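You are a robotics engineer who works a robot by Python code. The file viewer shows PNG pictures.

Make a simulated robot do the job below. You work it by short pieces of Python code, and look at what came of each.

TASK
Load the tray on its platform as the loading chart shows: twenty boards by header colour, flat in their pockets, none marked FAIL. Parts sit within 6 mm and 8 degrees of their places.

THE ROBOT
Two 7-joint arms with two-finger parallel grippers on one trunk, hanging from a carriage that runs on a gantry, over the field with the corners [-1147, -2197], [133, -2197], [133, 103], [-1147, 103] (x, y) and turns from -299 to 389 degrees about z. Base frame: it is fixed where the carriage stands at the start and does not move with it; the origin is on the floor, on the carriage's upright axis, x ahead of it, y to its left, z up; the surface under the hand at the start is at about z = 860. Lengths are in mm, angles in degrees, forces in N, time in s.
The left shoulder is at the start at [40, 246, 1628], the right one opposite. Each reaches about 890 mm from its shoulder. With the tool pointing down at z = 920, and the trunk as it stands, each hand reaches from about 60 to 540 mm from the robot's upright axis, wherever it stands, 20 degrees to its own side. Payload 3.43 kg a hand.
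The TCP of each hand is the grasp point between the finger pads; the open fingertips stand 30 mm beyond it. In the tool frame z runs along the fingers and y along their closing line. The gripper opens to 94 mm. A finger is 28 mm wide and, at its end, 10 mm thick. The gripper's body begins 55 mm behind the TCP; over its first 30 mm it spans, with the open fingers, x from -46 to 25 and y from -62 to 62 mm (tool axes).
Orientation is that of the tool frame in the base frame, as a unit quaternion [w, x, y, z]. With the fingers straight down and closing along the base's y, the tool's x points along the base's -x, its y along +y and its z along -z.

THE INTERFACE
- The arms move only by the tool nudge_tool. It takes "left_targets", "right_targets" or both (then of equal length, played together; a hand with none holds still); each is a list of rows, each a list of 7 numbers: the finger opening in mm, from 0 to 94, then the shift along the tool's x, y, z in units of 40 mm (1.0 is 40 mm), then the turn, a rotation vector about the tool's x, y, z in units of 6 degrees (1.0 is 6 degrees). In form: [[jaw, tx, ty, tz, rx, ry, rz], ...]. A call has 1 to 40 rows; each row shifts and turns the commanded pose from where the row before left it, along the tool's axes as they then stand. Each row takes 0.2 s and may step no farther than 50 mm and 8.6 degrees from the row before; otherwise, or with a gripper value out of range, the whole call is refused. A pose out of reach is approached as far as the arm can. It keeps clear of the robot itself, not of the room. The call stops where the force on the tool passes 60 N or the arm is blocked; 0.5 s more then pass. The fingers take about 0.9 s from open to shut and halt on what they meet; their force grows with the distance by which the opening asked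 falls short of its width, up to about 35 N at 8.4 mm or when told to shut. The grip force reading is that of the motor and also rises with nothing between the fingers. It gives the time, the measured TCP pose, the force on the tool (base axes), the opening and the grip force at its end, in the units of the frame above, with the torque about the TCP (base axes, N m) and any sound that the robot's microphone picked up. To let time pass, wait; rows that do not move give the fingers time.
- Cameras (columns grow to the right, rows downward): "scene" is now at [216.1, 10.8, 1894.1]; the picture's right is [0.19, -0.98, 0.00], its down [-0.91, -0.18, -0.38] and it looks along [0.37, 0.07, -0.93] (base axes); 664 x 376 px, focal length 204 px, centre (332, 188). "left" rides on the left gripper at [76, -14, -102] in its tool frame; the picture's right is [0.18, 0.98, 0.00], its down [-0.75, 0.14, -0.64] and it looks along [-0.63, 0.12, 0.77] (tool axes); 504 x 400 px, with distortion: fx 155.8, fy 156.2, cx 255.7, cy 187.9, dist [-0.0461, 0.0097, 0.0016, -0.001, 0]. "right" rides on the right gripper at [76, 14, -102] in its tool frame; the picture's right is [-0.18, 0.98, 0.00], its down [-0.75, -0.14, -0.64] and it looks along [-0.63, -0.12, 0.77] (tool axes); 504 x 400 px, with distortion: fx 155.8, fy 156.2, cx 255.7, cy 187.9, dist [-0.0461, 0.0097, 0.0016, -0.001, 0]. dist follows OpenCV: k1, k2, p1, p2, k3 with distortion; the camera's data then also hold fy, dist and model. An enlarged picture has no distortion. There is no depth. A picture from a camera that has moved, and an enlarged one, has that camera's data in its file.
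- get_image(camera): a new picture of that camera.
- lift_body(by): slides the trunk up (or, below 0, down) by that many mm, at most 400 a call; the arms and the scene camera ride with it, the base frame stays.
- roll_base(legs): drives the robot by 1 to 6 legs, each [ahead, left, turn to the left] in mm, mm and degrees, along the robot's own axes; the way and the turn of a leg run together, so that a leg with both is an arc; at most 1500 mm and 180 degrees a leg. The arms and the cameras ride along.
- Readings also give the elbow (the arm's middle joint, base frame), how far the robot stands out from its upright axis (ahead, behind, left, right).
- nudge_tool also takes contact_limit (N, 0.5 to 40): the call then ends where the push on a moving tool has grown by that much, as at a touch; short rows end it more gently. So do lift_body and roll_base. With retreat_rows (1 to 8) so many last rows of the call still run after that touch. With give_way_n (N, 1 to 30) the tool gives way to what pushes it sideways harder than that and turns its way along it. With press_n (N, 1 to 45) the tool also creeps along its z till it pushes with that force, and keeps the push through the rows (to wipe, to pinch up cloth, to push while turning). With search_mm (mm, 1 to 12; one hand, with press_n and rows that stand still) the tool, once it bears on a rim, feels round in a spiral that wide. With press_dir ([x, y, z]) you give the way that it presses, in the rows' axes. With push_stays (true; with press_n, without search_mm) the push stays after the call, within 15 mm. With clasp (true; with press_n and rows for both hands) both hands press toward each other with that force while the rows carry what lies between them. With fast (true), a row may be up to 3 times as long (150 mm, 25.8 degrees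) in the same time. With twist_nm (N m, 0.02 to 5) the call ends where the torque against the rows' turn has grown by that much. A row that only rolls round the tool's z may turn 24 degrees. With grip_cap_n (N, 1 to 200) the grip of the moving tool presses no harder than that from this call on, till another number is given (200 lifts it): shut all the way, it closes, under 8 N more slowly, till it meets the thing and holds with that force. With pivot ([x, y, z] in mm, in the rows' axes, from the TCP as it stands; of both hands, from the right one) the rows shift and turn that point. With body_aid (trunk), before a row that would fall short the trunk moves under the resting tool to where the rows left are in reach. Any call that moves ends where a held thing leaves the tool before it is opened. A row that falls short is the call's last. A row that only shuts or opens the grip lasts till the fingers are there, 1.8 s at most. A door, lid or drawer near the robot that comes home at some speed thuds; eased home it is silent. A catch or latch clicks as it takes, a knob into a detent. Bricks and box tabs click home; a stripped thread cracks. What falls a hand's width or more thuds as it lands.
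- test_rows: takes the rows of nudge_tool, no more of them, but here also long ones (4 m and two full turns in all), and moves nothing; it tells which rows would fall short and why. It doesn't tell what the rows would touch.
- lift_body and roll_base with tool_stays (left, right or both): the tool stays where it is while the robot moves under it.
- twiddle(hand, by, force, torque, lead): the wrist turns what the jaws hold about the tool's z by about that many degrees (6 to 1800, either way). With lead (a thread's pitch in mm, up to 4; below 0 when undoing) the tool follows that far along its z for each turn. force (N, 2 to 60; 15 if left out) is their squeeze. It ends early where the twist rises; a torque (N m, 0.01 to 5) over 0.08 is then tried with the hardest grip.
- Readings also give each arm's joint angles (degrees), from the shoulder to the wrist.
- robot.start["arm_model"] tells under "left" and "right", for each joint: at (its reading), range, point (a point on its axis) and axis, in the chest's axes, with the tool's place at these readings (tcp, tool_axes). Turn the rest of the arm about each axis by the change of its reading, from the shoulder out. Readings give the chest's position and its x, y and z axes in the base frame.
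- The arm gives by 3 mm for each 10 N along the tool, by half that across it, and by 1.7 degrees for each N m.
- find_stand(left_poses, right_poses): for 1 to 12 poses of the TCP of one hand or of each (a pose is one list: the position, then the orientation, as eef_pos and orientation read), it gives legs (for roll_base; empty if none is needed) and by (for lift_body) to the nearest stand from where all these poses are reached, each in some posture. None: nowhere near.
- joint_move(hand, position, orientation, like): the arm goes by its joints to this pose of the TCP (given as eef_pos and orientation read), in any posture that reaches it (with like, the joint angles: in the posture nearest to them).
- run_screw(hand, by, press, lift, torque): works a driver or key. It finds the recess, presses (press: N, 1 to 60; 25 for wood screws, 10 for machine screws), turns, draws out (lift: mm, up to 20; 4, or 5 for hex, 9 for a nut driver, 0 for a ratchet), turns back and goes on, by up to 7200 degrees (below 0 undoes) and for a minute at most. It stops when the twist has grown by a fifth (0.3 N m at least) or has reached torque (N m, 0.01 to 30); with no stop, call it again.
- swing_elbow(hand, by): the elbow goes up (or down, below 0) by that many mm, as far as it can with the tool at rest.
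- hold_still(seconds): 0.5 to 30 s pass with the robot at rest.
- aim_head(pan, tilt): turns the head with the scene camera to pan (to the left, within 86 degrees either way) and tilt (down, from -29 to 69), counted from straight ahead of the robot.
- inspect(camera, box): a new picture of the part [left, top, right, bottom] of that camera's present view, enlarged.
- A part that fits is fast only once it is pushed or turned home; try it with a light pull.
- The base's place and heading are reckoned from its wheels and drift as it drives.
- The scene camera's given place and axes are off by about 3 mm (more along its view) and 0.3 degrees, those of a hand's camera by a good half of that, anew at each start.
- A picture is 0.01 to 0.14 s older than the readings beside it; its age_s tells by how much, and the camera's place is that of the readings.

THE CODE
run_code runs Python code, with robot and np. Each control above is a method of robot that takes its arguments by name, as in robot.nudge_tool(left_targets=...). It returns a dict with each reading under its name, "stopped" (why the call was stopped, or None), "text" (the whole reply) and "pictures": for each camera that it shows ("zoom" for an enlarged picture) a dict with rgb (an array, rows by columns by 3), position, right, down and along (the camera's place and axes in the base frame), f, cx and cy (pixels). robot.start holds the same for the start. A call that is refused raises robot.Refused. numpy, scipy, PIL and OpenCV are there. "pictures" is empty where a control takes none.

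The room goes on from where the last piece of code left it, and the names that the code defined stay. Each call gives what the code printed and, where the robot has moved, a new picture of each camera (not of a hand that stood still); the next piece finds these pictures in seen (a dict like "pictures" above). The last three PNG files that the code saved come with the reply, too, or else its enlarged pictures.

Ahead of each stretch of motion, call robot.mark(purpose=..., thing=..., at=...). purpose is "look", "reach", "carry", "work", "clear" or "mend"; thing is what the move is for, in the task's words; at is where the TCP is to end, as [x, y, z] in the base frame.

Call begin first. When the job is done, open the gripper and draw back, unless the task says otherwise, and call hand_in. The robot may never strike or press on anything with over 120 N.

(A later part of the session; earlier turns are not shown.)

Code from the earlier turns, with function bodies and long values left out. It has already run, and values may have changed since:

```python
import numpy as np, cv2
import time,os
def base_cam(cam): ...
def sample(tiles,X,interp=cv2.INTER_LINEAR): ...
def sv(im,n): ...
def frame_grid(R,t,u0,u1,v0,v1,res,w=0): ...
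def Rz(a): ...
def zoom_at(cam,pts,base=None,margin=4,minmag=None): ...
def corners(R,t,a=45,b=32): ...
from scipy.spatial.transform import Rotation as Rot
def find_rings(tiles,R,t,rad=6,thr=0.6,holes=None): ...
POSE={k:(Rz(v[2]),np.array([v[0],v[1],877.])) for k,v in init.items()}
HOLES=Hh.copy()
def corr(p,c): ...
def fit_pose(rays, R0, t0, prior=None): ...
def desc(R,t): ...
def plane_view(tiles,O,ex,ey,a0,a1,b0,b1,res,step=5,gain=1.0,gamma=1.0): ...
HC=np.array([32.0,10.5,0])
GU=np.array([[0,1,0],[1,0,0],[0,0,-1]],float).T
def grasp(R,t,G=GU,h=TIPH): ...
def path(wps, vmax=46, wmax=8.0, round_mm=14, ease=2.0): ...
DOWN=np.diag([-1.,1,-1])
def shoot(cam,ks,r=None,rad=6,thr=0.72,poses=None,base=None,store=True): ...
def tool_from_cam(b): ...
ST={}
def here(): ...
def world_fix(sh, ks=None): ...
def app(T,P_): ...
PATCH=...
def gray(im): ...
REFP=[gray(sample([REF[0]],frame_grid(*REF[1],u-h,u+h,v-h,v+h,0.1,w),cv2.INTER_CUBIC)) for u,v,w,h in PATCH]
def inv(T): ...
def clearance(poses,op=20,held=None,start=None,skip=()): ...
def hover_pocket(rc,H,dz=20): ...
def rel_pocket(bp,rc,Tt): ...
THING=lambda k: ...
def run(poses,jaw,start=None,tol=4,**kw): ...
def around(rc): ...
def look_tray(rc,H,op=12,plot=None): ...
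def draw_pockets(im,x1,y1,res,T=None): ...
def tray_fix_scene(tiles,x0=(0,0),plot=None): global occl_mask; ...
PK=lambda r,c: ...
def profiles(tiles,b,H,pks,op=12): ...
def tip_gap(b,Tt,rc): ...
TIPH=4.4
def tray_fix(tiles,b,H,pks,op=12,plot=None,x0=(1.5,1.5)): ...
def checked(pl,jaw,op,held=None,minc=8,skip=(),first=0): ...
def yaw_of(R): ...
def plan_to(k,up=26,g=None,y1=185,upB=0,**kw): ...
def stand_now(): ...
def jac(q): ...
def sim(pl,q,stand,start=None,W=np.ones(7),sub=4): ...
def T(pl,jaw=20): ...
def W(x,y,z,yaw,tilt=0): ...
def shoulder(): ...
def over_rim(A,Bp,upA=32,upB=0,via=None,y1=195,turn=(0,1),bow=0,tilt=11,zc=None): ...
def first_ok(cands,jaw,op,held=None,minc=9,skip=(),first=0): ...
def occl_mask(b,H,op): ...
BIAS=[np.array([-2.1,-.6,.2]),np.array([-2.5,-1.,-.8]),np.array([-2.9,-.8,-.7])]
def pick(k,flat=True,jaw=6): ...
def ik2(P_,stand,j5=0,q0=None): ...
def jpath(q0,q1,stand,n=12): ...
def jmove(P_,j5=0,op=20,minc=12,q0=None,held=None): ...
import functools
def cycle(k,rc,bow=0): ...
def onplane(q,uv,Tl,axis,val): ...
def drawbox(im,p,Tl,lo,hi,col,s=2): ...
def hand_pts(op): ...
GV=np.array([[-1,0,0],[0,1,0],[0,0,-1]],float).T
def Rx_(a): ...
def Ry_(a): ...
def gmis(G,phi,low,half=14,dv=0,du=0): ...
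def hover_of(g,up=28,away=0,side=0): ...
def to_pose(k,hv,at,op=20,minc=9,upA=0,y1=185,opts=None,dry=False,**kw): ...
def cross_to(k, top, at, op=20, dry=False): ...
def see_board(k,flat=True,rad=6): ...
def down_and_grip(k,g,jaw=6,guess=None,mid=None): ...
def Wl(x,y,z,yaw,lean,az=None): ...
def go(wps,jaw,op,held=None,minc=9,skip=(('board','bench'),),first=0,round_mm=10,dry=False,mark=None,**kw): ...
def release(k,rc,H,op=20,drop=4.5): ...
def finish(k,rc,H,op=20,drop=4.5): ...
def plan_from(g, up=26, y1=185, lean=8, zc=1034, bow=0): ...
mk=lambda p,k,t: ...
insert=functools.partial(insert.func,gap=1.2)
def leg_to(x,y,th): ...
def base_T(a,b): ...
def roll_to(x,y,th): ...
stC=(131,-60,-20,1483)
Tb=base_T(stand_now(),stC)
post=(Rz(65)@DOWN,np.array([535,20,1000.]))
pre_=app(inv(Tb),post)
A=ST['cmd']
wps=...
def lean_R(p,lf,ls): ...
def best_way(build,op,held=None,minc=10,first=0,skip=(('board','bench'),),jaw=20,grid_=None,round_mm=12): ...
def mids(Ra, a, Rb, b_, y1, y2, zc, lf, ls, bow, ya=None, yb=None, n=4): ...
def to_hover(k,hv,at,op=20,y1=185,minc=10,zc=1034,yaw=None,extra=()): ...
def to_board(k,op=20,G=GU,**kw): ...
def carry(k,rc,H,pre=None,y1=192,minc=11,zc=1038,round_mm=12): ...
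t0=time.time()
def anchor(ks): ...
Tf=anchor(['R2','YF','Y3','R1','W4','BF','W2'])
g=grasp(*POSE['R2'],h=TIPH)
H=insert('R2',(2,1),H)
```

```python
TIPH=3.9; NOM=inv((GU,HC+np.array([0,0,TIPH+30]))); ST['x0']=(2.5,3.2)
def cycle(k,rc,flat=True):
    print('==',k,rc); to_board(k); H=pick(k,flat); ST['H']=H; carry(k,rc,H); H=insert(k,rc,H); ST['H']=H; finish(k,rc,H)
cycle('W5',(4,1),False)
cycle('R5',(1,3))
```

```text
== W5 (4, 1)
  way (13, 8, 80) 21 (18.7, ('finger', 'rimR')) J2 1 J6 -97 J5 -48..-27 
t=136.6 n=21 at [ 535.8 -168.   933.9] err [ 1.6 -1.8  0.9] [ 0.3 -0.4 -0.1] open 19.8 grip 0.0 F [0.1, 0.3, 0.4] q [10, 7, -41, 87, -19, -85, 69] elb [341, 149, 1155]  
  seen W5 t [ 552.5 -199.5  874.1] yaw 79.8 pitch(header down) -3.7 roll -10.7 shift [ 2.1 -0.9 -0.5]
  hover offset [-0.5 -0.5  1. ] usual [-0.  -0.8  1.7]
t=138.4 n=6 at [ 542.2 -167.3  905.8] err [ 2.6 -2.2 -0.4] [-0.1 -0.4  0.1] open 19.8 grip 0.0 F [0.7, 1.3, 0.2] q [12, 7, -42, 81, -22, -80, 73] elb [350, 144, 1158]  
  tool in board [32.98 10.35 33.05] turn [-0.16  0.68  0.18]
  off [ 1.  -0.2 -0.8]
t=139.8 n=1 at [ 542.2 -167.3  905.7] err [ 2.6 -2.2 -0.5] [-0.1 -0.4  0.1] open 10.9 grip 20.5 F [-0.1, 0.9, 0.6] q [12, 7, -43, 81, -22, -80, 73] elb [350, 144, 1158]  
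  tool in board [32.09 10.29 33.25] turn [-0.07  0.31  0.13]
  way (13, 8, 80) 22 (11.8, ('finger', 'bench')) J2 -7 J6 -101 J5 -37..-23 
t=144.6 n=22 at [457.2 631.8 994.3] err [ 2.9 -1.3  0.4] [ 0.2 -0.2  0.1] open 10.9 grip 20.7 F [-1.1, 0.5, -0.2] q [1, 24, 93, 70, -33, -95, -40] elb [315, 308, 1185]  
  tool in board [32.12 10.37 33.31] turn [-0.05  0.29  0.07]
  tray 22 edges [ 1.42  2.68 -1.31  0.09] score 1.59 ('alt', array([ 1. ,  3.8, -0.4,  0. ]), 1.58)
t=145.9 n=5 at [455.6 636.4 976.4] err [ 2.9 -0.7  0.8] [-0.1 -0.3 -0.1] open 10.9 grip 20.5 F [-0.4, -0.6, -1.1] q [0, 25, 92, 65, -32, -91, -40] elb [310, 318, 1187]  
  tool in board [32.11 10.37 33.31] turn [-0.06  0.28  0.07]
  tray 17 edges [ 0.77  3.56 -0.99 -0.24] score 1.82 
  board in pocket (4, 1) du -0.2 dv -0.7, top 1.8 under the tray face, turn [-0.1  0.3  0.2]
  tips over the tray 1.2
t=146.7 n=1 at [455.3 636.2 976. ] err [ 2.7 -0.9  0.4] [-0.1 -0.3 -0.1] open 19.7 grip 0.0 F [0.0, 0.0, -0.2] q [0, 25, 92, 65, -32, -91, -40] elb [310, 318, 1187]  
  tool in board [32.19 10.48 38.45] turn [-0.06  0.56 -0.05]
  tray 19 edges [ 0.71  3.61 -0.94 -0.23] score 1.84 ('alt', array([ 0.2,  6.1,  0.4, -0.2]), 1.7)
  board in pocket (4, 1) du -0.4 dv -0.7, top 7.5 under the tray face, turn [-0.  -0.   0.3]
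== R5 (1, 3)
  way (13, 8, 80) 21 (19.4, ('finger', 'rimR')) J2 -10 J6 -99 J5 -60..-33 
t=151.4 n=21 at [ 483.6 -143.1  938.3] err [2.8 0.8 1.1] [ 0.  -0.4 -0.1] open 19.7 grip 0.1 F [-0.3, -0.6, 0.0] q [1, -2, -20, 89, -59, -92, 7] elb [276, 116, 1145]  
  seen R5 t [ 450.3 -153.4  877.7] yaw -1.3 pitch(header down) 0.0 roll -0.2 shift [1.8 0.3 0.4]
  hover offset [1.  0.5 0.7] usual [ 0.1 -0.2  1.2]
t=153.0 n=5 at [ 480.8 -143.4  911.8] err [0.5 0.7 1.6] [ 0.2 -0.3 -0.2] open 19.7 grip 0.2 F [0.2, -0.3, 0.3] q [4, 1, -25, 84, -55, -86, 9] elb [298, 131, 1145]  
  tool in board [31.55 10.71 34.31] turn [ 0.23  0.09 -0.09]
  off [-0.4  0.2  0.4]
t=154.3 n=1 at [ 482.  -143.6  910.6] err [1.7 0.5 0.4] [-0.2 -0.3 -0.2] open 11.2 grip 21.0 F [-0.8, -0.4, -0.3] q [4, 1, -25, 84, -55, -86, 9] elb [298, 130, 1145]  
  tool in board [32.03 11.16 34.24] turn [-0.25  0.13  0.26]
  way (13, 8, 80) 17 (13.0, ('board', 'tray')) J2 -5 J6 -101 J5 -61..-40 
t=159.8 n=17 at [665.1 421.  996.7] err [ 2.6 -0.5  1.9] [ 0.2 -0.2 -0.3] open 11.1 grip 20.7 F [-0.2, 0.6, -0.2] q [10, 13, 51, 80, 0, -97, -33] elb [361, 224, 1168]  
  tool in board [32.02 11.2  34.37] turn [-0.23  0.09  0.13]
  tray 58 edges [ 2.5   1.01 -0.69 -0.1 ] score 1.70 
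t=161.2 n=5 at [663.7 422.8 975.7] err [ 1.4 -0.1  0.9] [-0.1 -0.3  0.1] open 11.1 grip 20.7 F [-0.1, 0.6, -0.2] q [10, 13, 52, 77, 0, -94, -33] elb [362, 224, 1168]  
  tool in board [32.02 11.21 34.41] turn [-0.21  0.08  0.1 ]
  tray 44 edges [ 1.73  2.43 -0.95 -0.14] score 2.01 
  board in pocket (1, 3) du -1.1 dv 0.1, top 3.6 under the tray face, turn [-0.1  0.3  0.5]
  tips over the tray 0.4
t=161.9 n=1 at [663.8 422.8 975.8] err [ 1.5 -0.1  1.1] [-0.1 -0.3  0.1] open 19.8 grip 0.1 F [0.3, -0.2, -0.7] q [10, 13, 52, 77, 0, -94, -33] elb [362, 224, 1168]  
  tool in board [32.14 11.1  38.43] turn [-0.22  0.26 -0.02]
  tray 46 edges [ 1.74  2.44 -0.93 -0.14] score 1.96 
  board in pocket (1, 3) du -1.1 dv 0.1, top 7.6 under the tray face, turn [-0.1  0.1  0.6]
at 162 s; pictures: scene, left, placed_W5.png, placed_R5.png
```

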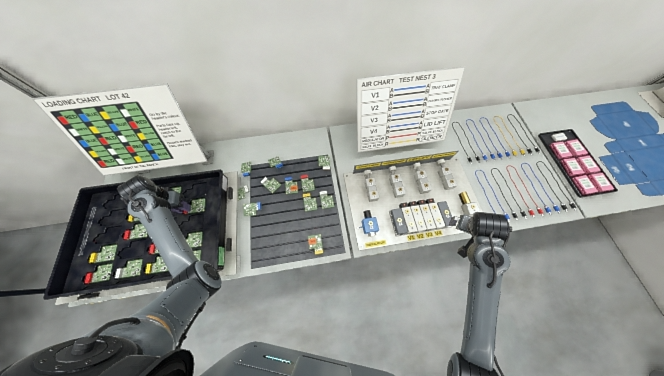

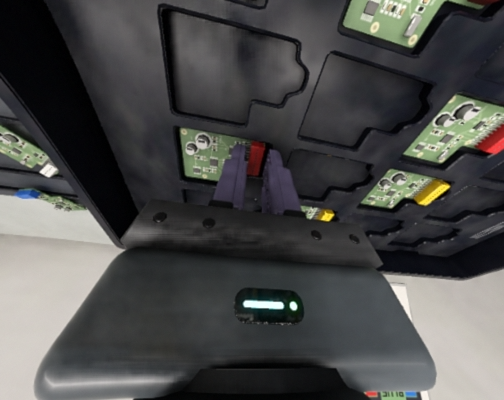

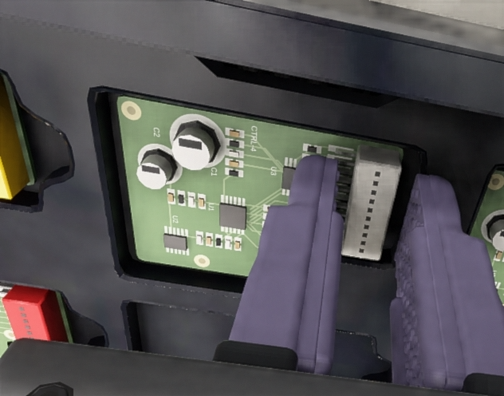

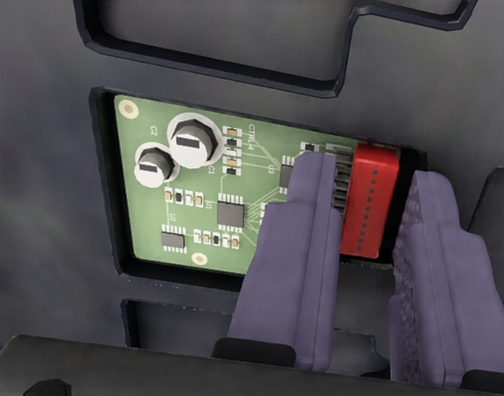

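```python
insert=functools.partial(insert.func,gap=1.4)
cycle('W4',(3,1))
cycle('Y3',(2,3))
```

```text
== W4 (3, 1)
  way (13, 0, 0) 16 (19.5, ('finger', 'rimR')) J2 -4 J6 -99 J5 -18..0 
t=165.5 n=16 at [ 667.1 -143.1  939.3] err [-0.7 -0.7  2.1] [ 0.  -0.6 -0.1] open 19.8 grip 0.1 F [-1.0, 0.3, 0.1] q [21, -3, -13, 64, -18, -86, -36] elb [386, 74, 1180]  
  seen W4 t [ 636.5 -154.3  877.5] yaw 1.4 pitch(header down) -0.0 roll -0.1 shift [ 0.5 -0.7  0.2]
  hover offset [-1.2 -0.1  1.9] usual [ 0.1 -0.1  1.2]
t=167.4 n=6 at [ 670.  -143.   910.6] err [ 1.7 -0.7  0.9] [ 0.1 -0.1  0. ] open 19.8 grip 0.1 F [1.1, 0.1, -0.3] q [23, -3, -14, 57, -17, -81, -37] elb [396, 70, 1185]  
  tool in board [32.39 10.59 33.62] turn [0.16 0.52 0.07]
  off [ 0.4  0.1 -0.3]
t=168.7 n=1 at [ 670.1 -143.2  910.6] err [ 1.9 -0.8  0.9] [ 0.  -0.1  0. ] open 11.2 grip 20.3 F [-0.1, -0.1, 0.9] q [23, -3, -14, 57, -17, -81, -37] elb [396, 70, 1185]  
  tool in board [32.2  10.47 33.71] turn [0.14 0.49 0.09]
  way (13, 8, 0) 21 (13.0, ('board', 'tray')) J2 -4 J6 -99 J5 -19..-3 
t=173.4 n=21 at [525.6 629.6 995.5] err [ 1.5 -3.3  1.2] [ 0.1 -0.  -0.3] open 11.2 grip 20.6 F [1.1, 0.0, 0.5] q [5, 27, 79, 64, -4, -93, -56] elb [344, 317, 1195]  
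  tool in board [32.17 10.51 33.84] turn [0.17 0.41 0.07]
  tray 43 edges [ 1.73  2.57 -0.01 -0.16] score 1.61 
t=174.8 n=5 at [527.7 637.6 975. ] err [ 3.3 -1.  -1.3] [-0.  -0.3 -0. ] open 11.2 grip 20.8 F [0.0, 0.6, 0.4] q [5, 29, 80, 58, -4, -89, -57] elb [345, 326, 1205]  
  tool in board [32.17 10.52 33.86] turn [0.17 0.4  0.07]
  tray 39 edges [ 3.03  3.58 -2.58 -0.06] score 1.58 ('alt', array([ 2.9,  2. , -2. , -0.1]), 1.26)
  board in pocket (3, 1) du 1.2 dv -0.8, top 2.1 under the tray face, turn [-0.3  0.2  0.2]
  tips over the tray 1.4
t=175.6 n=1 at [527.6 637.1 975.2] err [ 3.2 -1.4 -1.1] [-0.  -0.3 -0. ] open 20.0 grip 0.2 F [-0.2, -1.1, 0.1] q [5, 29, 80, 59, -4, -89, -57] elb [349, 328, 1204]  
  tool in board [32.69 10.46 39.43] turn [-0.02  0.37  0.05]
  tray 40 edges [ 2.93  3.59 -2.6  -0.05] score 1.52 ('alt', array([ 2.9,  5.6, -2.6, -0. ]), 1.22)
  board in pocket (3, 1) du 0.1 dv -0.7, top 7.5 under the tray face, turn [-0.1  0.2  0.2]
== Y3 (2, 3)
  way (9, 4, 40) 19 (20.9, ('finger', 'rimR')) J2 -1 J6 -99 J5 -20..-4 
t=179.9 n=19 at [667.9 -68.5 941. ] err [ 0.1 -1.9  3.8] [ 0.1 -0.2 -0. ] open 20.0 grip 0.0 F [-1.1, 0.4, 0.8] q [14, -1, -5, 75, -20, -89, -42] elb [360, 108, 1160]  
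  seen Y3 t [638.1 -77.8 877.4] yaw 1.4 pitch(header down) -0.0 roll -0.1 shift [2.1 0.1 0.1]
  hover offset [-2.  -2.   3.7] usual [0.1 0.2 1.1]
t=181.6 n=6 at [669.5 -66.4 909.9] err [ 0.9 -0.6  1. ] [ 0.1 -0.2 -0.1] open 20.0 grip 0.1 F [-0.3, -0.3, 0.2] q [15, 0, -6, 69, -19, -84, -42] elb [364, 111, 1161]  
  tool in board [32.6  11.   33.57] turn [ 0.1  -0.12  0.04]
  off [ 0.6  0.5 -0.3]
t=183.0 n=1 at [669.6 -66.4 909.9] err [ 0.9 -0.6  1. ] [ 0.1 -0.2 -0.1] open 11.2 grip 20.8 F [-0.2, -0.4, 0.5] q [15, 0, -6, 69, -19, -84, -42] elb [364, 111, 1161]  
  tool in board [31.9  11.06 33.59] turn [ 0.1  -0.16  0.07]
  way (13, 4, 0) 15 (13.0, ('board', 'tray')) J2 -1 J6 -102 J5 -21..-0 
t=186.5 n=15 at [593.8 419.9 994.5] err [ 1.3 -1.7  0.3] [ 0.3 -0.2  0.2] open 11.2 grip 20.5 F [-0.6, -0.9, -0.1] q [3, 6, 56, 93, 2, -100, -39] elb [308, 201, 1148]  
  tool in board [31.88 11.09 33.66] turn [ 0.12 -0.2   0.07]
  tray 54 edges [ 0.97  2.17 -0.4  -0.1 ] score 1.45 ('alt', array([ 1.3,  3.5, -1.6, -0.1]), 1.24)
t=187.9 n=5 at [593.7 423.5 976. ] err [ 1.4 -1.9 -0.8] [-0.  -0.2 -0.1] open 11.2 grip 20.2 F [-0.6, 0.1, -0.4] q [3, 6, 57, 90, 2, -97, -40] elb [309, 199, 1152]  
  tool in board [31.89 11.1  33.7 ] turn [ 0.13 -0.2   0.06]
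  tray 44 edges [ 2.29  1.59 -2.48 -0.18] score 1.53 ('alt', array([ 2.2,  0.5, -1.5, -0.1]), 1.35)
  board in pocket (2, 3) du 0.2 dv 1.3, top 1.1 under the tray face, turn [-0.   0.3 -0.2]
  tips over the tray 2.4
t=188.7 n=1 at [594.8 423.8 976.9] err [ 2.5 -1.7  0.1] [-0.1 -0.2  0. ] open 19.8 grip 0.1 F [-0.2, -0.6, 0.1] q [3, 6, 57, 90, 2, -97, -40] elb [310, 203, 1149]  
  tool in board [32.03 11.07 40.42] turn [ 0.22 -0.03  0.1 ]
  tray 46 edges [ 2.51  1.83 -1.73 -0.04] score 1.57 ('alt', array([ 2.5,  3.5, -1.9, -0. ]), 1.32)
  board in pocket (2, 3) du -0.0 dv 0.4, top 7.6 under the tray face, turn [-0.2  0.2 -0.3]
at 189 s; pictures: scene, left, placed_W4.png, placed_Y3.png
```

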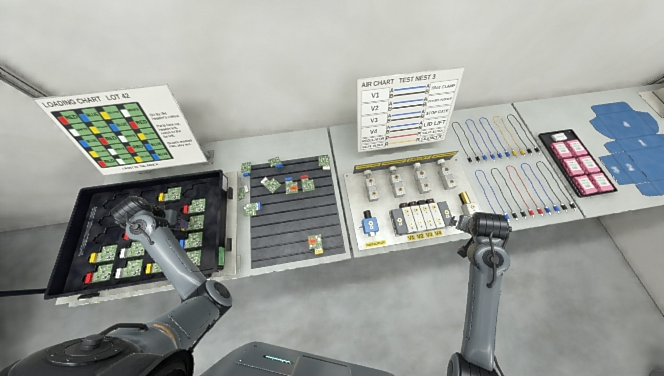

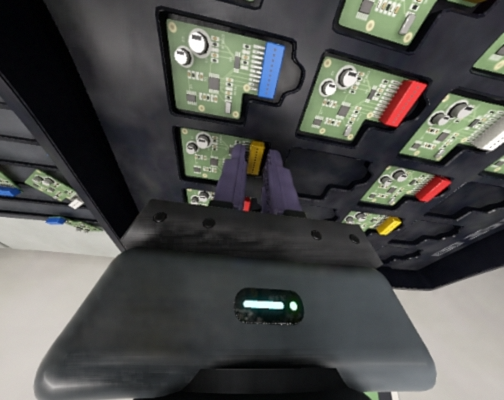

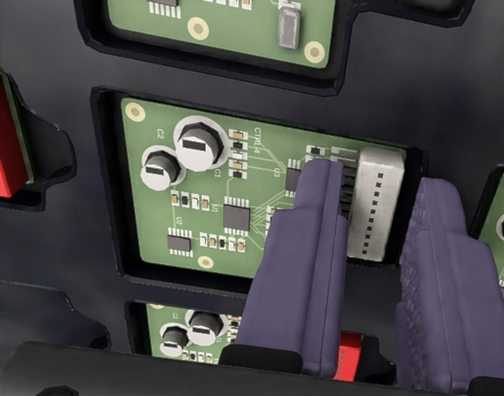

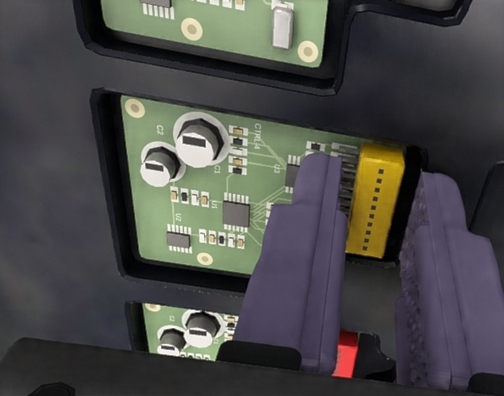

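```python
cycle('W2',(2,2))
st=stand_now()
for rc in((1,2),(2,0),(0,1),(1,0)):
    g=grasp(*PK(*rc),G=GV); print(rc,yaw_of(g[0]),np.round(ik2(g,st,20)[0]),round(ik2(g,st,20)[1],1),clearance([g],38,skip=[('finger','tray')]))
```

```text
== W2 (2, 2)
  way (13, 0, 0) 12 (19.5, ('finger', 'rimR')) J2 1 J6 -101 J5 -7..2 
t=191.5 n=12 at [771.8 116.9 938.4] err [ 0.2 -2.2  1.2] [-0.1 -0.3 -0.1] open 19.8 grip 0.1 F [0.0, 0.3, -0.4] q [22, 7, 15, 62, -8, -85, -39] elb [417, 148, 1185]  
  seen W2 t [754.6  88.8 877.1] yaw 39.6 pitch(header down) 0.0 roll -0.1 shift [ 0.9 -1.8 -0.1]
  hover offset [-0.7 -0.4  1.4] usual [-0.1  0.   1.5]
t=193.2 n=6 at [774.2 119.3 912.3] err [2.2 0.  2.6] [-0.1 -0.1 -0. ] open 19.8 grip 0.1 F [-0.4, 0.7, -0.3] q [24, 7, 14, 55, -7, -80, -39] elb [425, 148, 1193]  
  tool in board [31.48  9.79 34.93] turn [0.1  0.14 0.04]
  off [-0.5 -0.7  1. ]
t=194.5 n=1 at [774.1 119.2 912.3] err [2.1 0.  2.6] [-0.1 -0.1 -0. ] open 11.2 grip 20.4 F [0.2, -0.6, 0.1] q [24, 7, 14, 55, -7, -80, -39] elb [425, 148, 1193]  
  tool in board [32.02  9.79 34.84] turn [0.15 0.09 0.06]
  way (13, 0, 0) 14 (13.0, ('board', 'tray')) J2 3 J6 -99 J5 -8..-2 
t=197.8 n=14 at [595.2 527.5 996.5] err [0.9 0.5 1.1] [ 0.2 -0.1 -0.2] open 11.2 grip 20.8 F [-0.3, -0.6, 0.1] q [8, 18, 66, 76, -3, -96, -45] elb [349, 263, 1174]  
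  tool in board [32.01  9.82 34.96] turn [0.21 0.06 0.05]
  tray 46 edges [ 1.59  3.41 -0.19 -0.09] score 1.56 ('alt', array([ 1.6,  5.1, -0.1, -0.1]), 1.41)
t=199.2 n=5 at [595.9 529.3 975.7] err [ 0.9 -0.6 -0.5] [-0.1 -0.1 -0.1] open 11.2 grip 20.9 F [-0.7, 0.2, 0.7] q [8, 18, 67, 72, -3, -93, -45] elb [353, 265, 1178]  
  tool in board [32.    9.84 34.99] turn [0.21 0.04 0.05]
  tray 42 edges [ 2.27  2.46 -1.84 -0.13] score 1.58 ('alt', array([ 2.1,  3.5, -1. , -0.2]), 1.36)
  board in pocket (2, 2) du -0.3 dv 0.6, top 3.3 under the tray face, turn [-0.   0.3  0.2]
  tips over the tray 1.4
t=199.9 n=1 at [596.9 528.1 976.3] err [ 1.9 -1.9  0. ] [-0.  -0.2  0. ] open 20.0 grip 0.1 F [0.5, 0.4, -1.0] q [8, 18, 66, 72, -3, -93, -45] elb [351, 263, 1178]  
  tool in board [31.81  9.35 38.95] turn [0.24 0.24 0.04]
  tray 42 edges [ 2.66  1.24 -1.18 -0.08] score 1.58 ('alt', array([ 2.7,  3.1, -1.3, -0.1]), 1.39)
  board in pocket (2, 2) du 0.0 dv 0.3, top 7.4 under the tray face, turn [-0.2  0.1  0.2]
(1, 2) 89.75 [ 17.  26.  56.  58.  20. -88.  30.] 0.0 [(39.1, ('finger', 'plat')), (83.6, ('finger', 'bench')), (84.1, ('body', 'tray'))]
(2, 0) 89.75 [ 16.  57.  71.  10.   0. -63.  30.] 33.7 [(39.1, ('finger', 'plat')), (61.3, ('body', 'rimL')), (65.2, ('finger', 'rimL'))]
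(0, 1) 89.75 [ 35.  51.  48.  10.   0. -63.  45.] 34.9 [(24.9, ('finger', 'rimF')), (39.1, ('finger', 'plat')), (52.0, ('body', 'rimF'))]
(1, 0) 89.75 [ 24.  56.  62.  10.   0. -59.  35.] 60.3 [(39.1, ('finger', 'plat')), (61.4, ('body', 'rimL')), (65.5, ('finger', 'rimL'))]
at 200 s; pictures: scene, left, placed_W2.png
```

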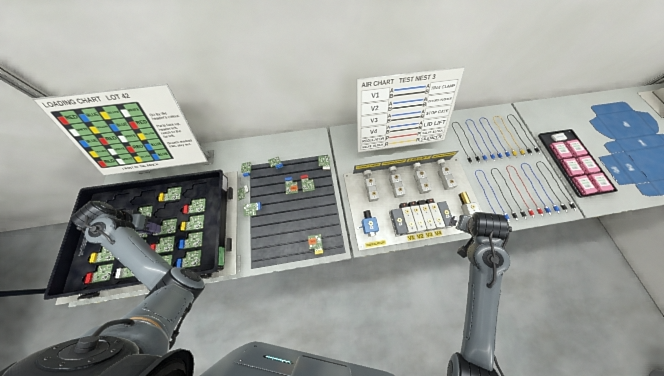

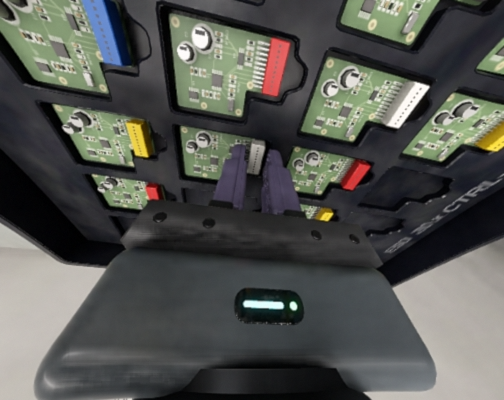

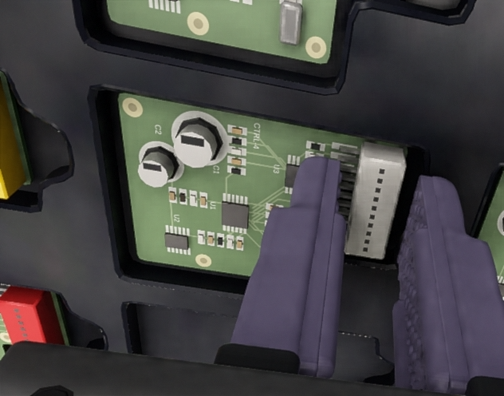

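```python
to_board('B3',op=39,G=GV,y1=160)
bp=see_board('B3',False); print(desc(*POSE['B3']))
o=find_rings([ST['q']],*bp,rad=2.5); print({i:np.round(np.array(v['uv'])-HOLES[i,:2],2) for i,v in o.items()})
R,t=bp; sv(plane_view([ST['q']],t+R[:,2]*10,-R[:,1],-R[:,0],-36,16,-46,-14,0.06,step=2),'a.png')
```

```text
way (13, 4, 0) 15 (17.7, ('finger', 'rimR')) J2 -1 J6 -98 J5 -30..-3 
t=203.5 n=15 at [642.7 144.  935.5] err [ 1.6 -2.   0.2] [-0.  -0.4 -0.1] open 39.0 grip 0.1 F [-0.1, -0.3, -0.1] q [-7, 3, 19, 97, -26, -78, -64] elb [250, 183, 1142]  
  patches [0.98, 0.99, 0.95, 0.93, 0.85, 0.77, 0.75, 0.81, 0.78] rms 0.126
  seen B3 t [646.6 179.  873.5] yaw -92.7 pitch(header down) 0.5 roll 12.0 shift [ 2.2  0.5 -1.3]
t [644.4 178.5 874.8] yaw -92.6 pitch(header down) 0.5 roll 11.7
{0: array([0.05, 0.04]), 1: array([0.21, 0.18]), 2: array([0.21, 0.49]), 3: array([0.05, 0.24])}
at 204 s; pictures: scene, left, a.png
```

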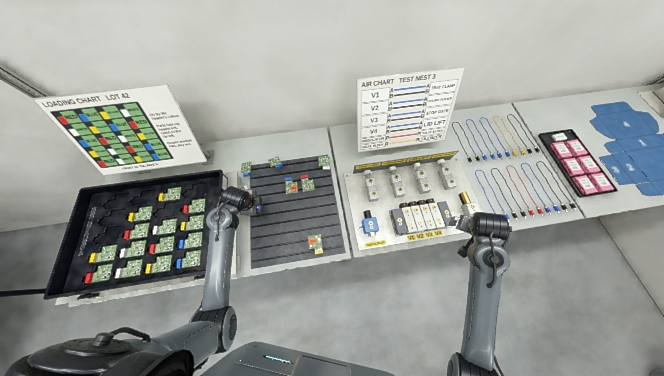

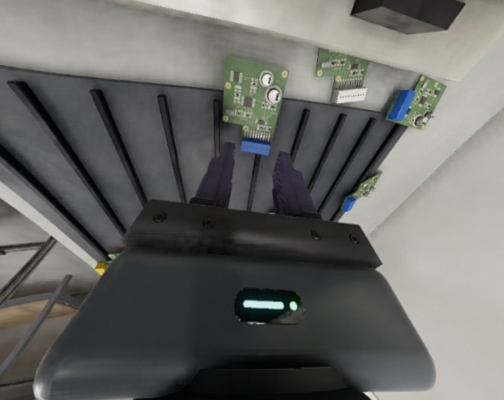

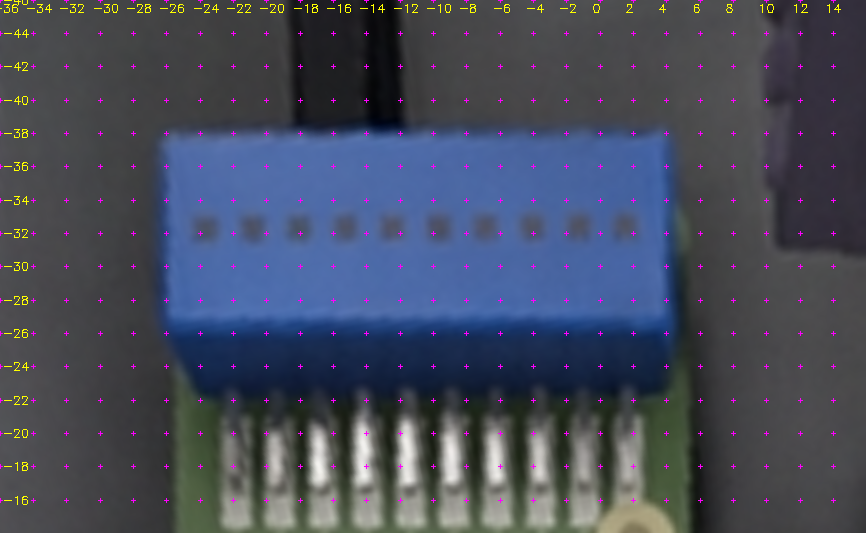

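```python
q=ST['q']
for it in range(2):
    o=find_rings([q],*bp,rad=2.5); R,t,e=fit_pose([(i,q['position'],v['X']) for i,v in o.items()],*bp,prior=np.array([.01,.01,.01,.05,.05,.05])); bp=(R,t)
print(desc(*bp),e)
REF_U=(list(PATCH),list(REFP))
PV=PATCH+[(10.5,-23.3,0,3.2),(16.9,-2.4,0,2.8),(9,4,0,0)][:2]
REF_V=(PV,[gray(sample([q],frame_grid(*bp,u-h,u+h,v-h,v+h,0.1,w),cv2.INTER_CUBIC)) for u,v,w,h in PV])
def use(ref):
    global PATCH,REFP; PATCH,REFP=ref
use(REF_V)
bb=base_cam('left'); pw=corr(zoom_at('left',corners(*POSE['W1'],60,70),bb),'left'); sv(cv2.resize(np.asarray(pw['rgb']).astype('uint8'),None,fx=2,fy=2,interpolation=cv2.INTER_CUBIC),'w1.png')
GB3=(GV,np.array([32,10.8,3.0+30])); g=app(bp,GB3)
H=down_and_grip('B3',g,jaw=24,guess=inv(GB3)); ST['H']=H
sv(np.asarray(ST['q']['rgb']).astype('uint8'),'a.png')
```

```text
t [646.9 178.8 873.2] yaw -92.4 pitch(header down) 0.6 roll 12.4 0.04195784564707975
t=205.3 n=6 at [650.4 147.6 906.8] err [ 2.9 -0.8 -0.4] [-0.3 -0.4  0.2] open 39.0 grip 0.0 F [-0.1, 0.0, 0.4] q [-6, 6, 16, 91, -23, -73, -63] elb [261, 198, 1145]  
  tool in board [30.41 12.05 32.82] turn [ 0.12 -0.27 90.31]
  off [-1.6  1.3 -0.2]
t=206.5 n=1 at [650.4 147.5 906.8] err [ 3.  -0.8 -0.4] [-0.3 -0.4  0.2] open 30.0 grip 20.8 F [-1.0, 1.0, -0.7] q [-6, 6, 16, 91, -23, -73, -63] elb [261, 198, 1145]  
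  tool in board [30.93 10.59 32.76] turn [-0.01 -0.02 88.63]
at 207 s; pictures: scene, left, w1.png, a.png
```

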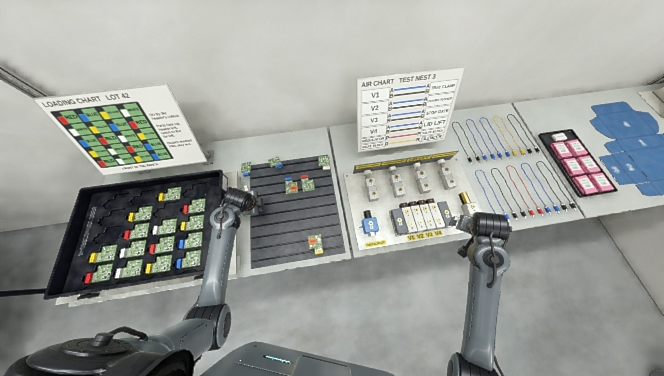

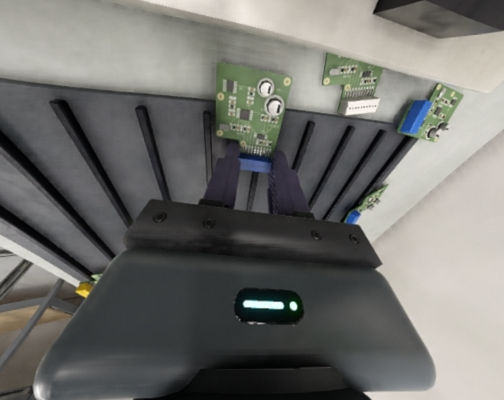

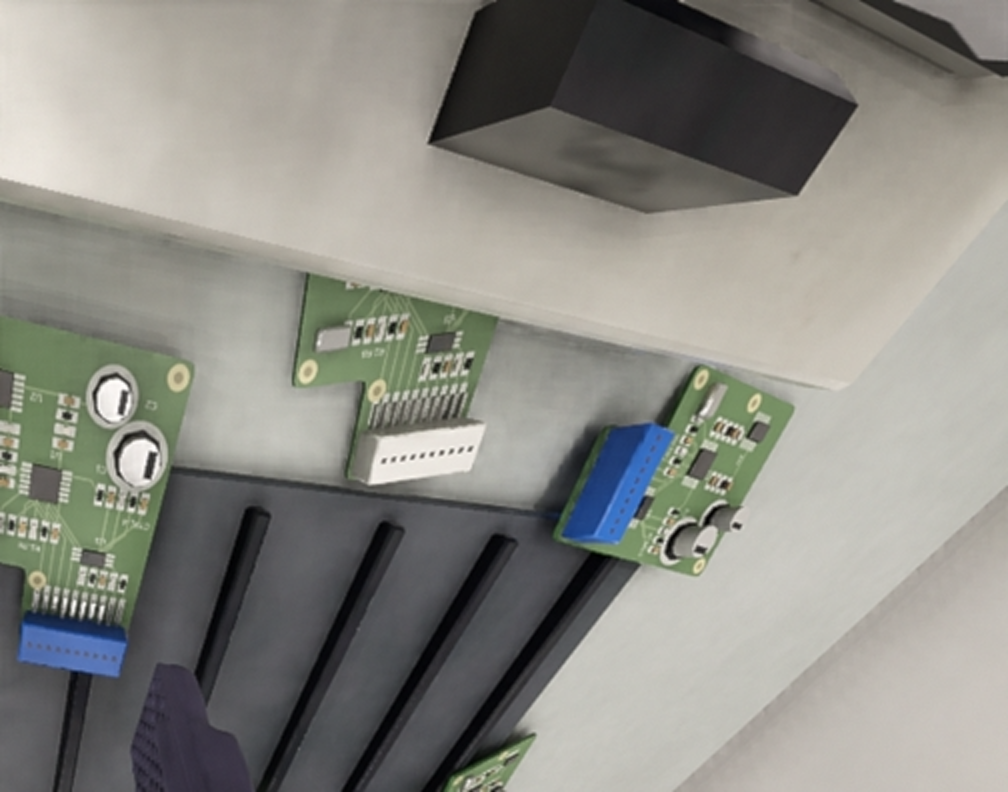

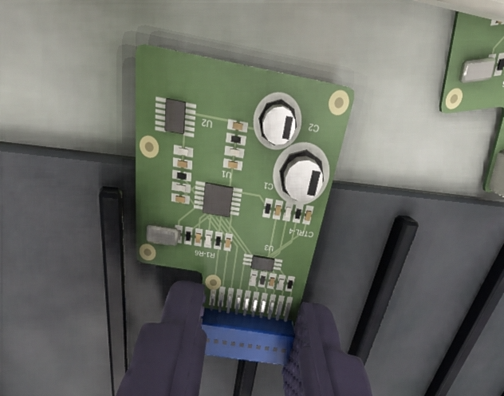

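```python
A=ST['cmd']
carry('B3',(1,2),H,pre=[(A[0],A[1]+[0,-4,35])],y1=172); H=insert('B3',(1,2),H,gap=0.9); ST['H']=H; finish('B3',(1,2),H,op=38,drop=5.5)
```

```text
way (13, 4, 0) 26 (11.0, ('finger', 'bench')) J2 0 J6 -98 J5 -26..32 
t=212.2 n=26 at [664.9 524.5 994.6] err [ 1.4 -1.1  1.3] [-0.1 -0.3  0.1] open 30.0 grip 20.6 F [-0.1, -0.1, 0.2] q [17, 26, 53, 60, 31, -91, 19] elb [411, 281, 1206]  
  tool in board [31.06 10.57 32.6 ] turn [ 0.3   0.1  88.71]
  tray 40 edges [ 3.76  2.22 -0.92 -0.08] score 1.43 ('alt', array([ 3.8,  5.2, -0.9, -0.1]), 1.28)
t=213.5 n=5 at [666.5 528.2 975. ] err [ 0.5 -1.   0.2] [ 0.1 -0.6  0.2] open 30.0 grip 21.4 F [0.8, -0.4, -0.2] q [19, 26, 55, 55, 29, -86, 19] elb [418, 278, 1216]  
  tool in board [31.07 10.58 32.59] turn [ 0.29  0.15 88.72]
  tray 39 edges [ 2.93  1.97 -1.93 -0.01] score 1.57 ('alt', array([ 3. ,  5.5, -1.9,  0.1]), 1.4)
  board in pocket (1, 2) du 0.6 dv -0.2, top 1.7 under the tray face, turn [-0.3 -0.2  0. ]
  tips over the tray 0.9
t=214.3 n=1 at [667.2 528.6 975.9] err [ 1.1 -0.6  1.1] [ 0.2 -0.   0.2] open 38.4 grip 0.0 F [0.1, 0.3, 0.5] q [19, 26, 54, 54, 29, -87, 19] elb [417, 281, 1216]  
  tool in board [31.04 10.44 38.72] turn [-0.07  0.21 88.53]
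  tray 39 edges [ 2.94  1.99 -1.78 -0.08] score 1.56 ('alt', array([ 3. ,  3.4, -1.5,  0.3]), 1.42)
  board in pocket (1, 2) du 0.9 dv -0.2, top 7.2 under the tray face, turn [ 0.5 -0.1  0.2]
at 214 s; pictures: scene, left, placed_B3.png
```

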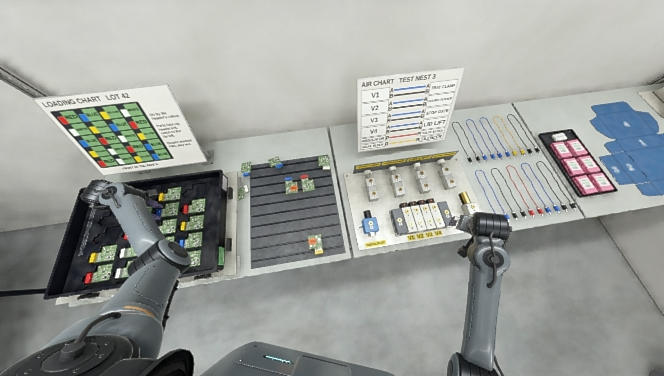

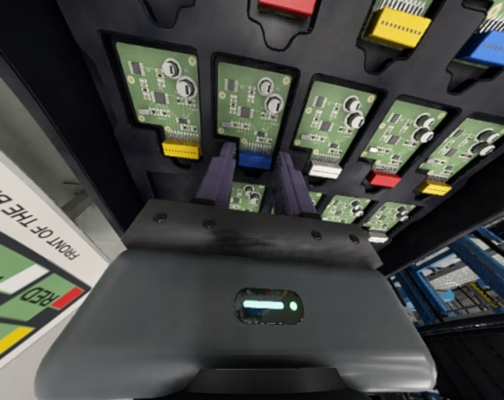

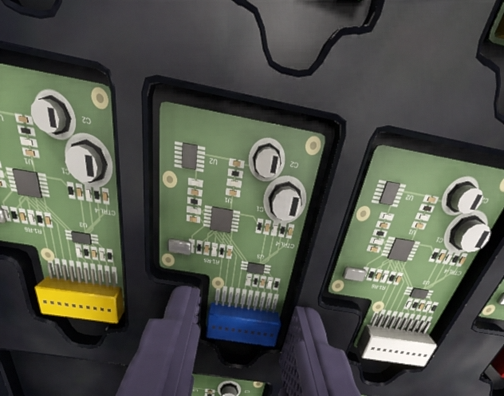

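```python
GB1=gmis(GU,-13,2.0,dv=2); GW1=gmis(GV,8,1.5)
tasks={'W3':grasp(*POSE['W3'],h=4),'B2':grasp(*POSE['B2'],h=4),'R1':grasp(*POSE['R1'],h=4),'B1':app(POSE['B1'],GB1),'W1':app(POSE['W1'],GW1),
       '00':grasp(*PK(0,0)),'03':grasp(*PK(0,3)),'20':grasp(*PK(2,0)),'01':app(PK(0,1),GB1),'10':app(PK(1,0),GW1),'03w':app(PK(0,3),GW1),'10u':grasp(*PK(1,0))}
for st in((131,101,-50,1410),(131,101,-55,1410),(131,101,-45,1390)):
    print(st)
    for k,g in tasks.items():
        print('  ',k,np.round(g[1]),[(np.round(ik2(g,st,j5)[0]).astype(int).tolist(),round(ik2(g,st,j5)[1])) for j5 in(-15,20)])
```

```text
(131, 101, -50, 1410)
   W3 [ 791. -176.  911.] [([42, 7, 5, 40, -15, -82, 140], 0), ([43, 2, 7, 39, 20, -82, 107], 0)]
   B2 [845.  45. 914.] [([32, 15, 34, 52, -15, -100, 137], 0), ([32, 15, 26, 51, 20, -100, 109], 0)]
   R1 [761. -66. 911.] [([20, 5, 17, 74, -15, -95, -41], 0), ([20, 5, 9, 73, 20, -95, -69], 0)]
   B1 [819. 203. 909.] [([12, 9, 53, 82, -15, -96, 97], 0), ([11, 10, 44, 82, 20, -96, 70], 0)]
   W1 [747. 200. 899.] [([-4, 6, 39, 96, -15, -97, -50], 0), ([-6, 10, 29, 96, 20, -97, -74], 0)]
   00 [735. 737. 975.] [([-18, 49, 112, 34, -15, -85, -39], 0), ([-12, 51, 108, 32, 20, -85, -71], 0)]
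   03 [733. 421. 975.] [([6, 8, 82, 100, -15, -109, -18], 0), ([-3, 10, 69, 100, 20, -109, -38], 0)]
   20 [595. 738. 975.] [([-14, 29, 121, 67, -15, -99, -52], 0), ([-15, 29, 113, 66, 20, -99, -80], 0)]
   01 [725. 632. 976.] [([4, 26, 110, 78, -15, -95, -44], 0), ([3, 26, 102, 78, 20, -95, -72], 0)]
   10 [665. 742. 975.] [([-19, 44, 123, 42, -15, -96, 42], 0), ([-17, 45, 116, 41, 20, -96, 12], 0)]
   03w [733. 425. 975.] [([12, 10, 89, 97, -15, -112, 65], 0), ([2, 11, 76, 96, 20, -113, 45], 0)]
   10u [665. 737. 975.] [([-15, 37, 116, 55, -15, -94, -46], 0), ([-13, 38, 109, 54, 20, -94, -75], 0)]
(131, 101, -55, 1410)
   W3 [ 791. -176.  911.] [([35, 10, 12, 50, -15, -86, 138], 0), ([36, 6, 10, 49, 20, -86, 107], 0)]
   B2 [845.  45. 914.] [([27, 16, 41, 58, -15, -103, 135], 0), ([27, 17, 31, 57, 20, -103, 108], 0)]
   R1 [761. -66. 911.] [([16, 6, 24, 79, -15, -96, -42], 0), ([16, 7, 15, 78, 20, -96, -70], 0)]
   B1 [819. 203. 909.] [([10, 8, 61, 85, -15, -97, 94], 0), ([8, 10, 51, 84, 20, -97, 68], 0)]
   W1 [747. 200. 899.] [([-6, 4, 47, 99, -15, -97, -52], 0), ([-9, 8, 36, 98, 20, -97, -77], 0)]
   00 [735. 737. 975.] [([-29, 51, 123, 26, -15, -82, -41], 0), ([-24, 54, 122, 23, 20, -80, -73], 0)]
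   03 [733. 421. 975.] [([5, 8, 90, 100, -15, -109, -21], 0), ([-4, 10, 77, 100, 20, -109, -41], 0)]
   20 [595. 738. 975.] [([-20, 29, 129, 62, -15, -98, -54], 0), ([-20, 30, 121, 62, 20, -97, -82], 0)]
   01 [725. 632. 976.] [([0, 28, 118, 76, -15, -94, -46], 0), ([-1, 28, 111, 75, 20, -94, -74], 0)]
   10 [665. 742. 975.] [([-28, 44, 133, 35, -15, -93, 41], 0), ([-26, 47, 128, 33, 20, -92, 10], 0)]
   03w [733. 425. 975.] [([10, 11, 97, 96, -15, -113, 63], 0), ([1, 12, 84, 96, 20, -113, 42], 0)]
   10u [665. 737. 975.] [([-22, 37, 125, 50, -15, -92, -47], 0), ([-20, 39, 119, 49, 20, -92, -77], 0)]
(131, 101, -45, 1390)
   W3 [ 791. -176.  911.] [([48, 4, 0, 33, -15, -81, 140], 0), ([49, -1, 3, 32, 20, -80, 107], 0)]
   B2 [845.  45. 914.] [([36, 13, 28, 49, -15, -101, 139], 0), ([37, 13, 19, 48, 20, -101, 110], 0)]
   R1 [761. -66. 911.] [([24, 4, 11, 71, -15, -96, -40], 0), ([25, 4, 3, 71, 20, -96, -68], 0)]
   B1 [819. 203. 909.] [([15, 8, 46, 82, -15, -98, 98], 0), ([13, 10, 36, 82, 20, -98, 73], 0)]
   W1 [747. 200. 899.] [([0, 7, 32, 96, -15, -100, -49], 0), ([-3, 12, 21, 96, 20, -100, -72], 0)]
   00 [735. 737. 975.] [([-8, 48, 101, 43, -15, -91, -38], 0), ([-4, 49, 95, 42, 20, -91, -68], 0)]
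   03 [733. 421. 975.] [([8, 8, 74, 101, -15, -112, -15], 0), ([-2, 12, 61, 101, 20, -112, -35], 0)]
   20 [595. 738. 975.] [([-8, 29, 114, 73, -15, -103, -51], 0), ([-12, 29, 104, 72, 20, -103, -77], 0)]
   01 [725. 632. 976.] [([8, 25, 102, 82, -15, -98, -42], 0), ([6, 25, 93, 82, 20, -98, -68], 0)]
   10 [665. 742. 975.] [([-9, 43, 113, 50, -15, -101, 43], 0), ([-9, 44, 104, 50, 20, -101, 15], 0)]
   03w [733. 425. 975.] [([11, 9, 77, 99, -5, -114, 62], 2), ([8, 10, 73, 99, 6, -114, 56], 2)]
   10u [665. 737. 975.] [([-8, 37, 107, 61, -15, -99, -44], 0), ([-9, 37, 99, 60, 20, -99, -72], 0)]
at 214 s; pictures: none, as the robot has not moved
```

```python
use(REF_U); stD=(131,-40,-41,1483)
g=grasp(*POSE['W3'],h=TIPH); print([np.round(ik2(g,stD,j5)[0]) for j5 in(20,50)],[np.round(ik2(grasp(*PK(0,3),h=23),stD,j5)[0]) for j5 in(0,30)])
Tb=base_T(stand_now(),stD); post=(Rz(80)@DOWN,np.array([770,-115,990.])); pre_=app(inv(Tb),post); print(pre_[1],yaw_of(pre_[0]))
r=to_hover('W3',pre_,g[1],op=20,y1=200)
robot.mark(**mk('reach','W3',g[1])); r=roll_to(*stD[:3])
```

```text
[array([ 34.,   1.,  11.,  42.,  20., -75.,  96.]), array([ 47.,  -4.,  32.,  25.,  50., -56.,  59.])] [array([  5.,  20.,  76.,  76.,  -0., -96., -37.]), array([  4.,  21.,  70.,  74.,  30., -96., -60.])]
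[754.89  94.2  990.  ] 100.8
  way (9, 0, 0) 13 (20.9, ('finger', 'rimR')) J2 5 J6 -98 J5 31..55 
t=217.4 n=13 at [757.5  95.  991.1] err [2.6 0.8 1.1] [ 0.  -0.1  0.2] open 20.1 grip 0.1 F [-0.3, 0.0, 0.3] q [24, 5, 1, 68, 54, -95, 63] elb [420, 128, 1188]  
stand (128.3, -42.4, -40.9, 1483.6) None
  cmd [ 767.4 -116.3  990. ] at [ 772.3 -118.   990.7] yaw 80.1 79.9
at 219 s; pictures: scene, right, left
```

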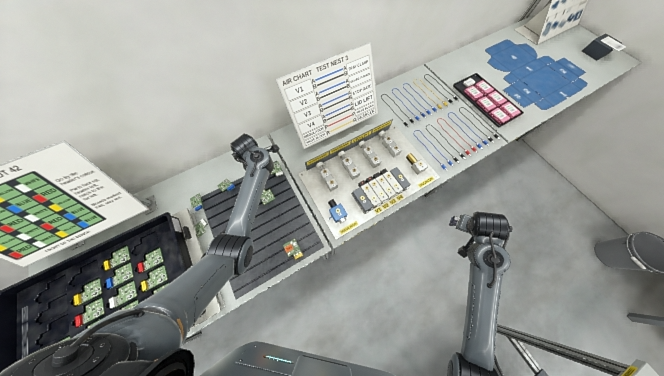

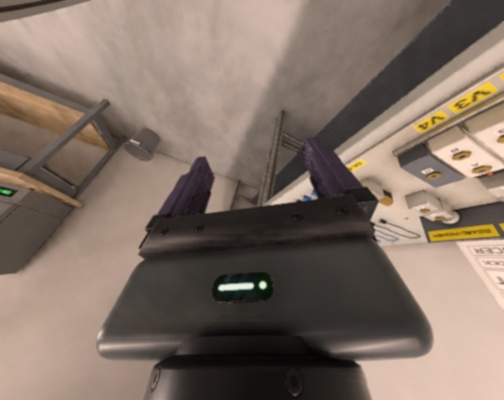

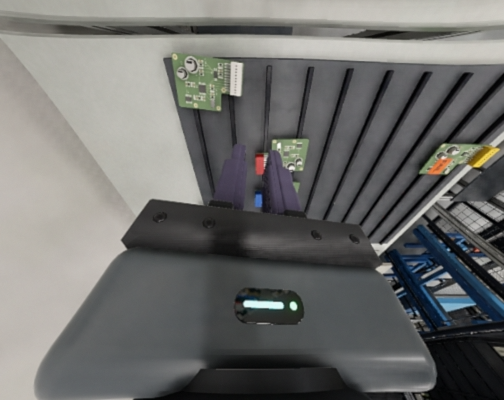

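```python
Tf=anchor(['W3','R1','YF'])
r=go([(g[0],g[1]+[0,0,26])],20,20,mark=mk('reach','W3',g[1]))
H=pick('W3'); ST['H']=H; carry('W3',(0,3),H); H=insert('W3',(0,3),H); ST['H']=H; finish('W3',(0,3),H)
```

```text
fix 9 pts [ 3.34  0.19 -0.09  0.11  0.07 -0.07] rms 0.04
  true [ 768.8 -117.9  990.9] 79.97 cmd was [ 767.4 -116.3  990. ] 80.1
  way 4 OK [(45.7, ('finger', 'bench')), (130.7, ('body', 'bench')), (161.7, ('cam', 'bench'))] q min [ 26.  -2.   3.  41.  43. -93.  64.] max [ 38.   4.  15.  66.  53. -74.  72.]
t=220.3 n=4 at [ 793.7 -178.4  937.4] err [ 3.  -2.2  0.3] [-0.1 -0.1  0.1] open 20.1 grip 0.1 F [-0.1, 0.5, 0.1] q [38, -2, 14, 40, 42, -74, 72] elb [496, -35, 1237]  
  seen W3 t [ 826.  -171.1  876.5] yaw 173.4 pitch(header down) 0.1 roll -0.1 shift [ 2.3 -1.7 -0.8]
  hover offset [ 0.7 -0.5  1.2] usual [ 0.7 -0.5  1.2]
t=222.7 n=6 at [ 793.  -177.   910.5] err [ 2.9 -1.3  0.5] [-0.3 -0.1  0.1] open 20.1 grip 0.0 F [-0.1, -0.2, 0.7] q [40, -1, 18, 34, 37, -68, 76] elb [501, -41, 1242]  
  tool in board [32.3  10.42 34.71] turn [0.25 0.07 0.02]
  off [ 0.3 -0.1  0.8]
t=223.8 n=1 at [ 793.  -177.1  910.5] err [ 2.9 -1.4  0.5] [-0.3 -0.2  0.1] open 11.2 grip 17.0 F [0.0, 0.1, 0.2] q [40, -2, 18, 34, 37, -68, 76] elb [501, -41, 1242]  
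  tool in board [32.02 10.65 34.7 ] turn [0.22 0.1  0.03]
  way (13, -4, 0) 17 (13.0, ('board', 'tray')) J2 -2 J6 -99 J5 7..50 [((9, 0, 80), (4.9, ('board', 'chart')))]
t=227.7 n=17 at [733.7 419.2 994.4] err [ 0.7 -1.9 -0.9] [-0.2 -0.2 -0.2] open 11.1 grip 21.0 F [-0.5, -0.8, -0.1] q [4, 19, 75, 75, 4, -96, -40] elb [442, 203, 1176]  
  tool in board [32.03 10.73 34.77] turn [0.23 0.12 0.01]
  tray 53 edges [ 2.75  2.08 -1.46 -0.11] score 1.49 ('alt', array([ 2.8,  4.1, -1.3, -0.1]), 1.3)
t=229.0 n=5 at [738.1 422.8 976.7] err [ 3.1 -2.4 -0.2] [-0.3 -0.4 -0.2] open 11.1 grip 20.7 F [0.3, 0.8, 1.0] q [5, 20, 75, 71, 4, -93, -40] elb [448, 208, 1178]  
  tool in board [32.03 10.73 34.77] turn [0.23 0.12 0.02]
  tray 44 edges [ 4.31  1.62 -1.75 -0.07] score 1.50 ('alt', array([ 4.5,  3. , -2.6, -0.1]), 1.24)
  board in pocket (0, 3) du -0.1 dv -0.9, top 2.2 under the tray face, turn [-0.2  0.1 -0.1]
  tips over the tray 2.4
t=229.8 n=1 at [738.3 424.  977.5] err [ 3.3 -1.1  0.6] [ 0.  -0.  -0.3] open 19.9 grip 0.0 F [-0.4, 0.2, -0.5] q [4, 21, 75, 71, 4, -93, -40] elb [446, 210, 1177]  
  tool in board [31.5   9.93 39.92] turn [ 0.61 -0.11 -0.33]
  tray 45 edges [ 4.    2.44 -0.95 -0.21] score 1.46 ('alt', array([ 4. ,  4.4, -0.9, -0.2]), 1.3)
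  board in pocket (0, 3) du 1.1 dv -0.9, top 7.4 under the tray face, turn [-0.2  0.   0.3]
at 230 s; pictures: scene, left, placed_W3.png
```

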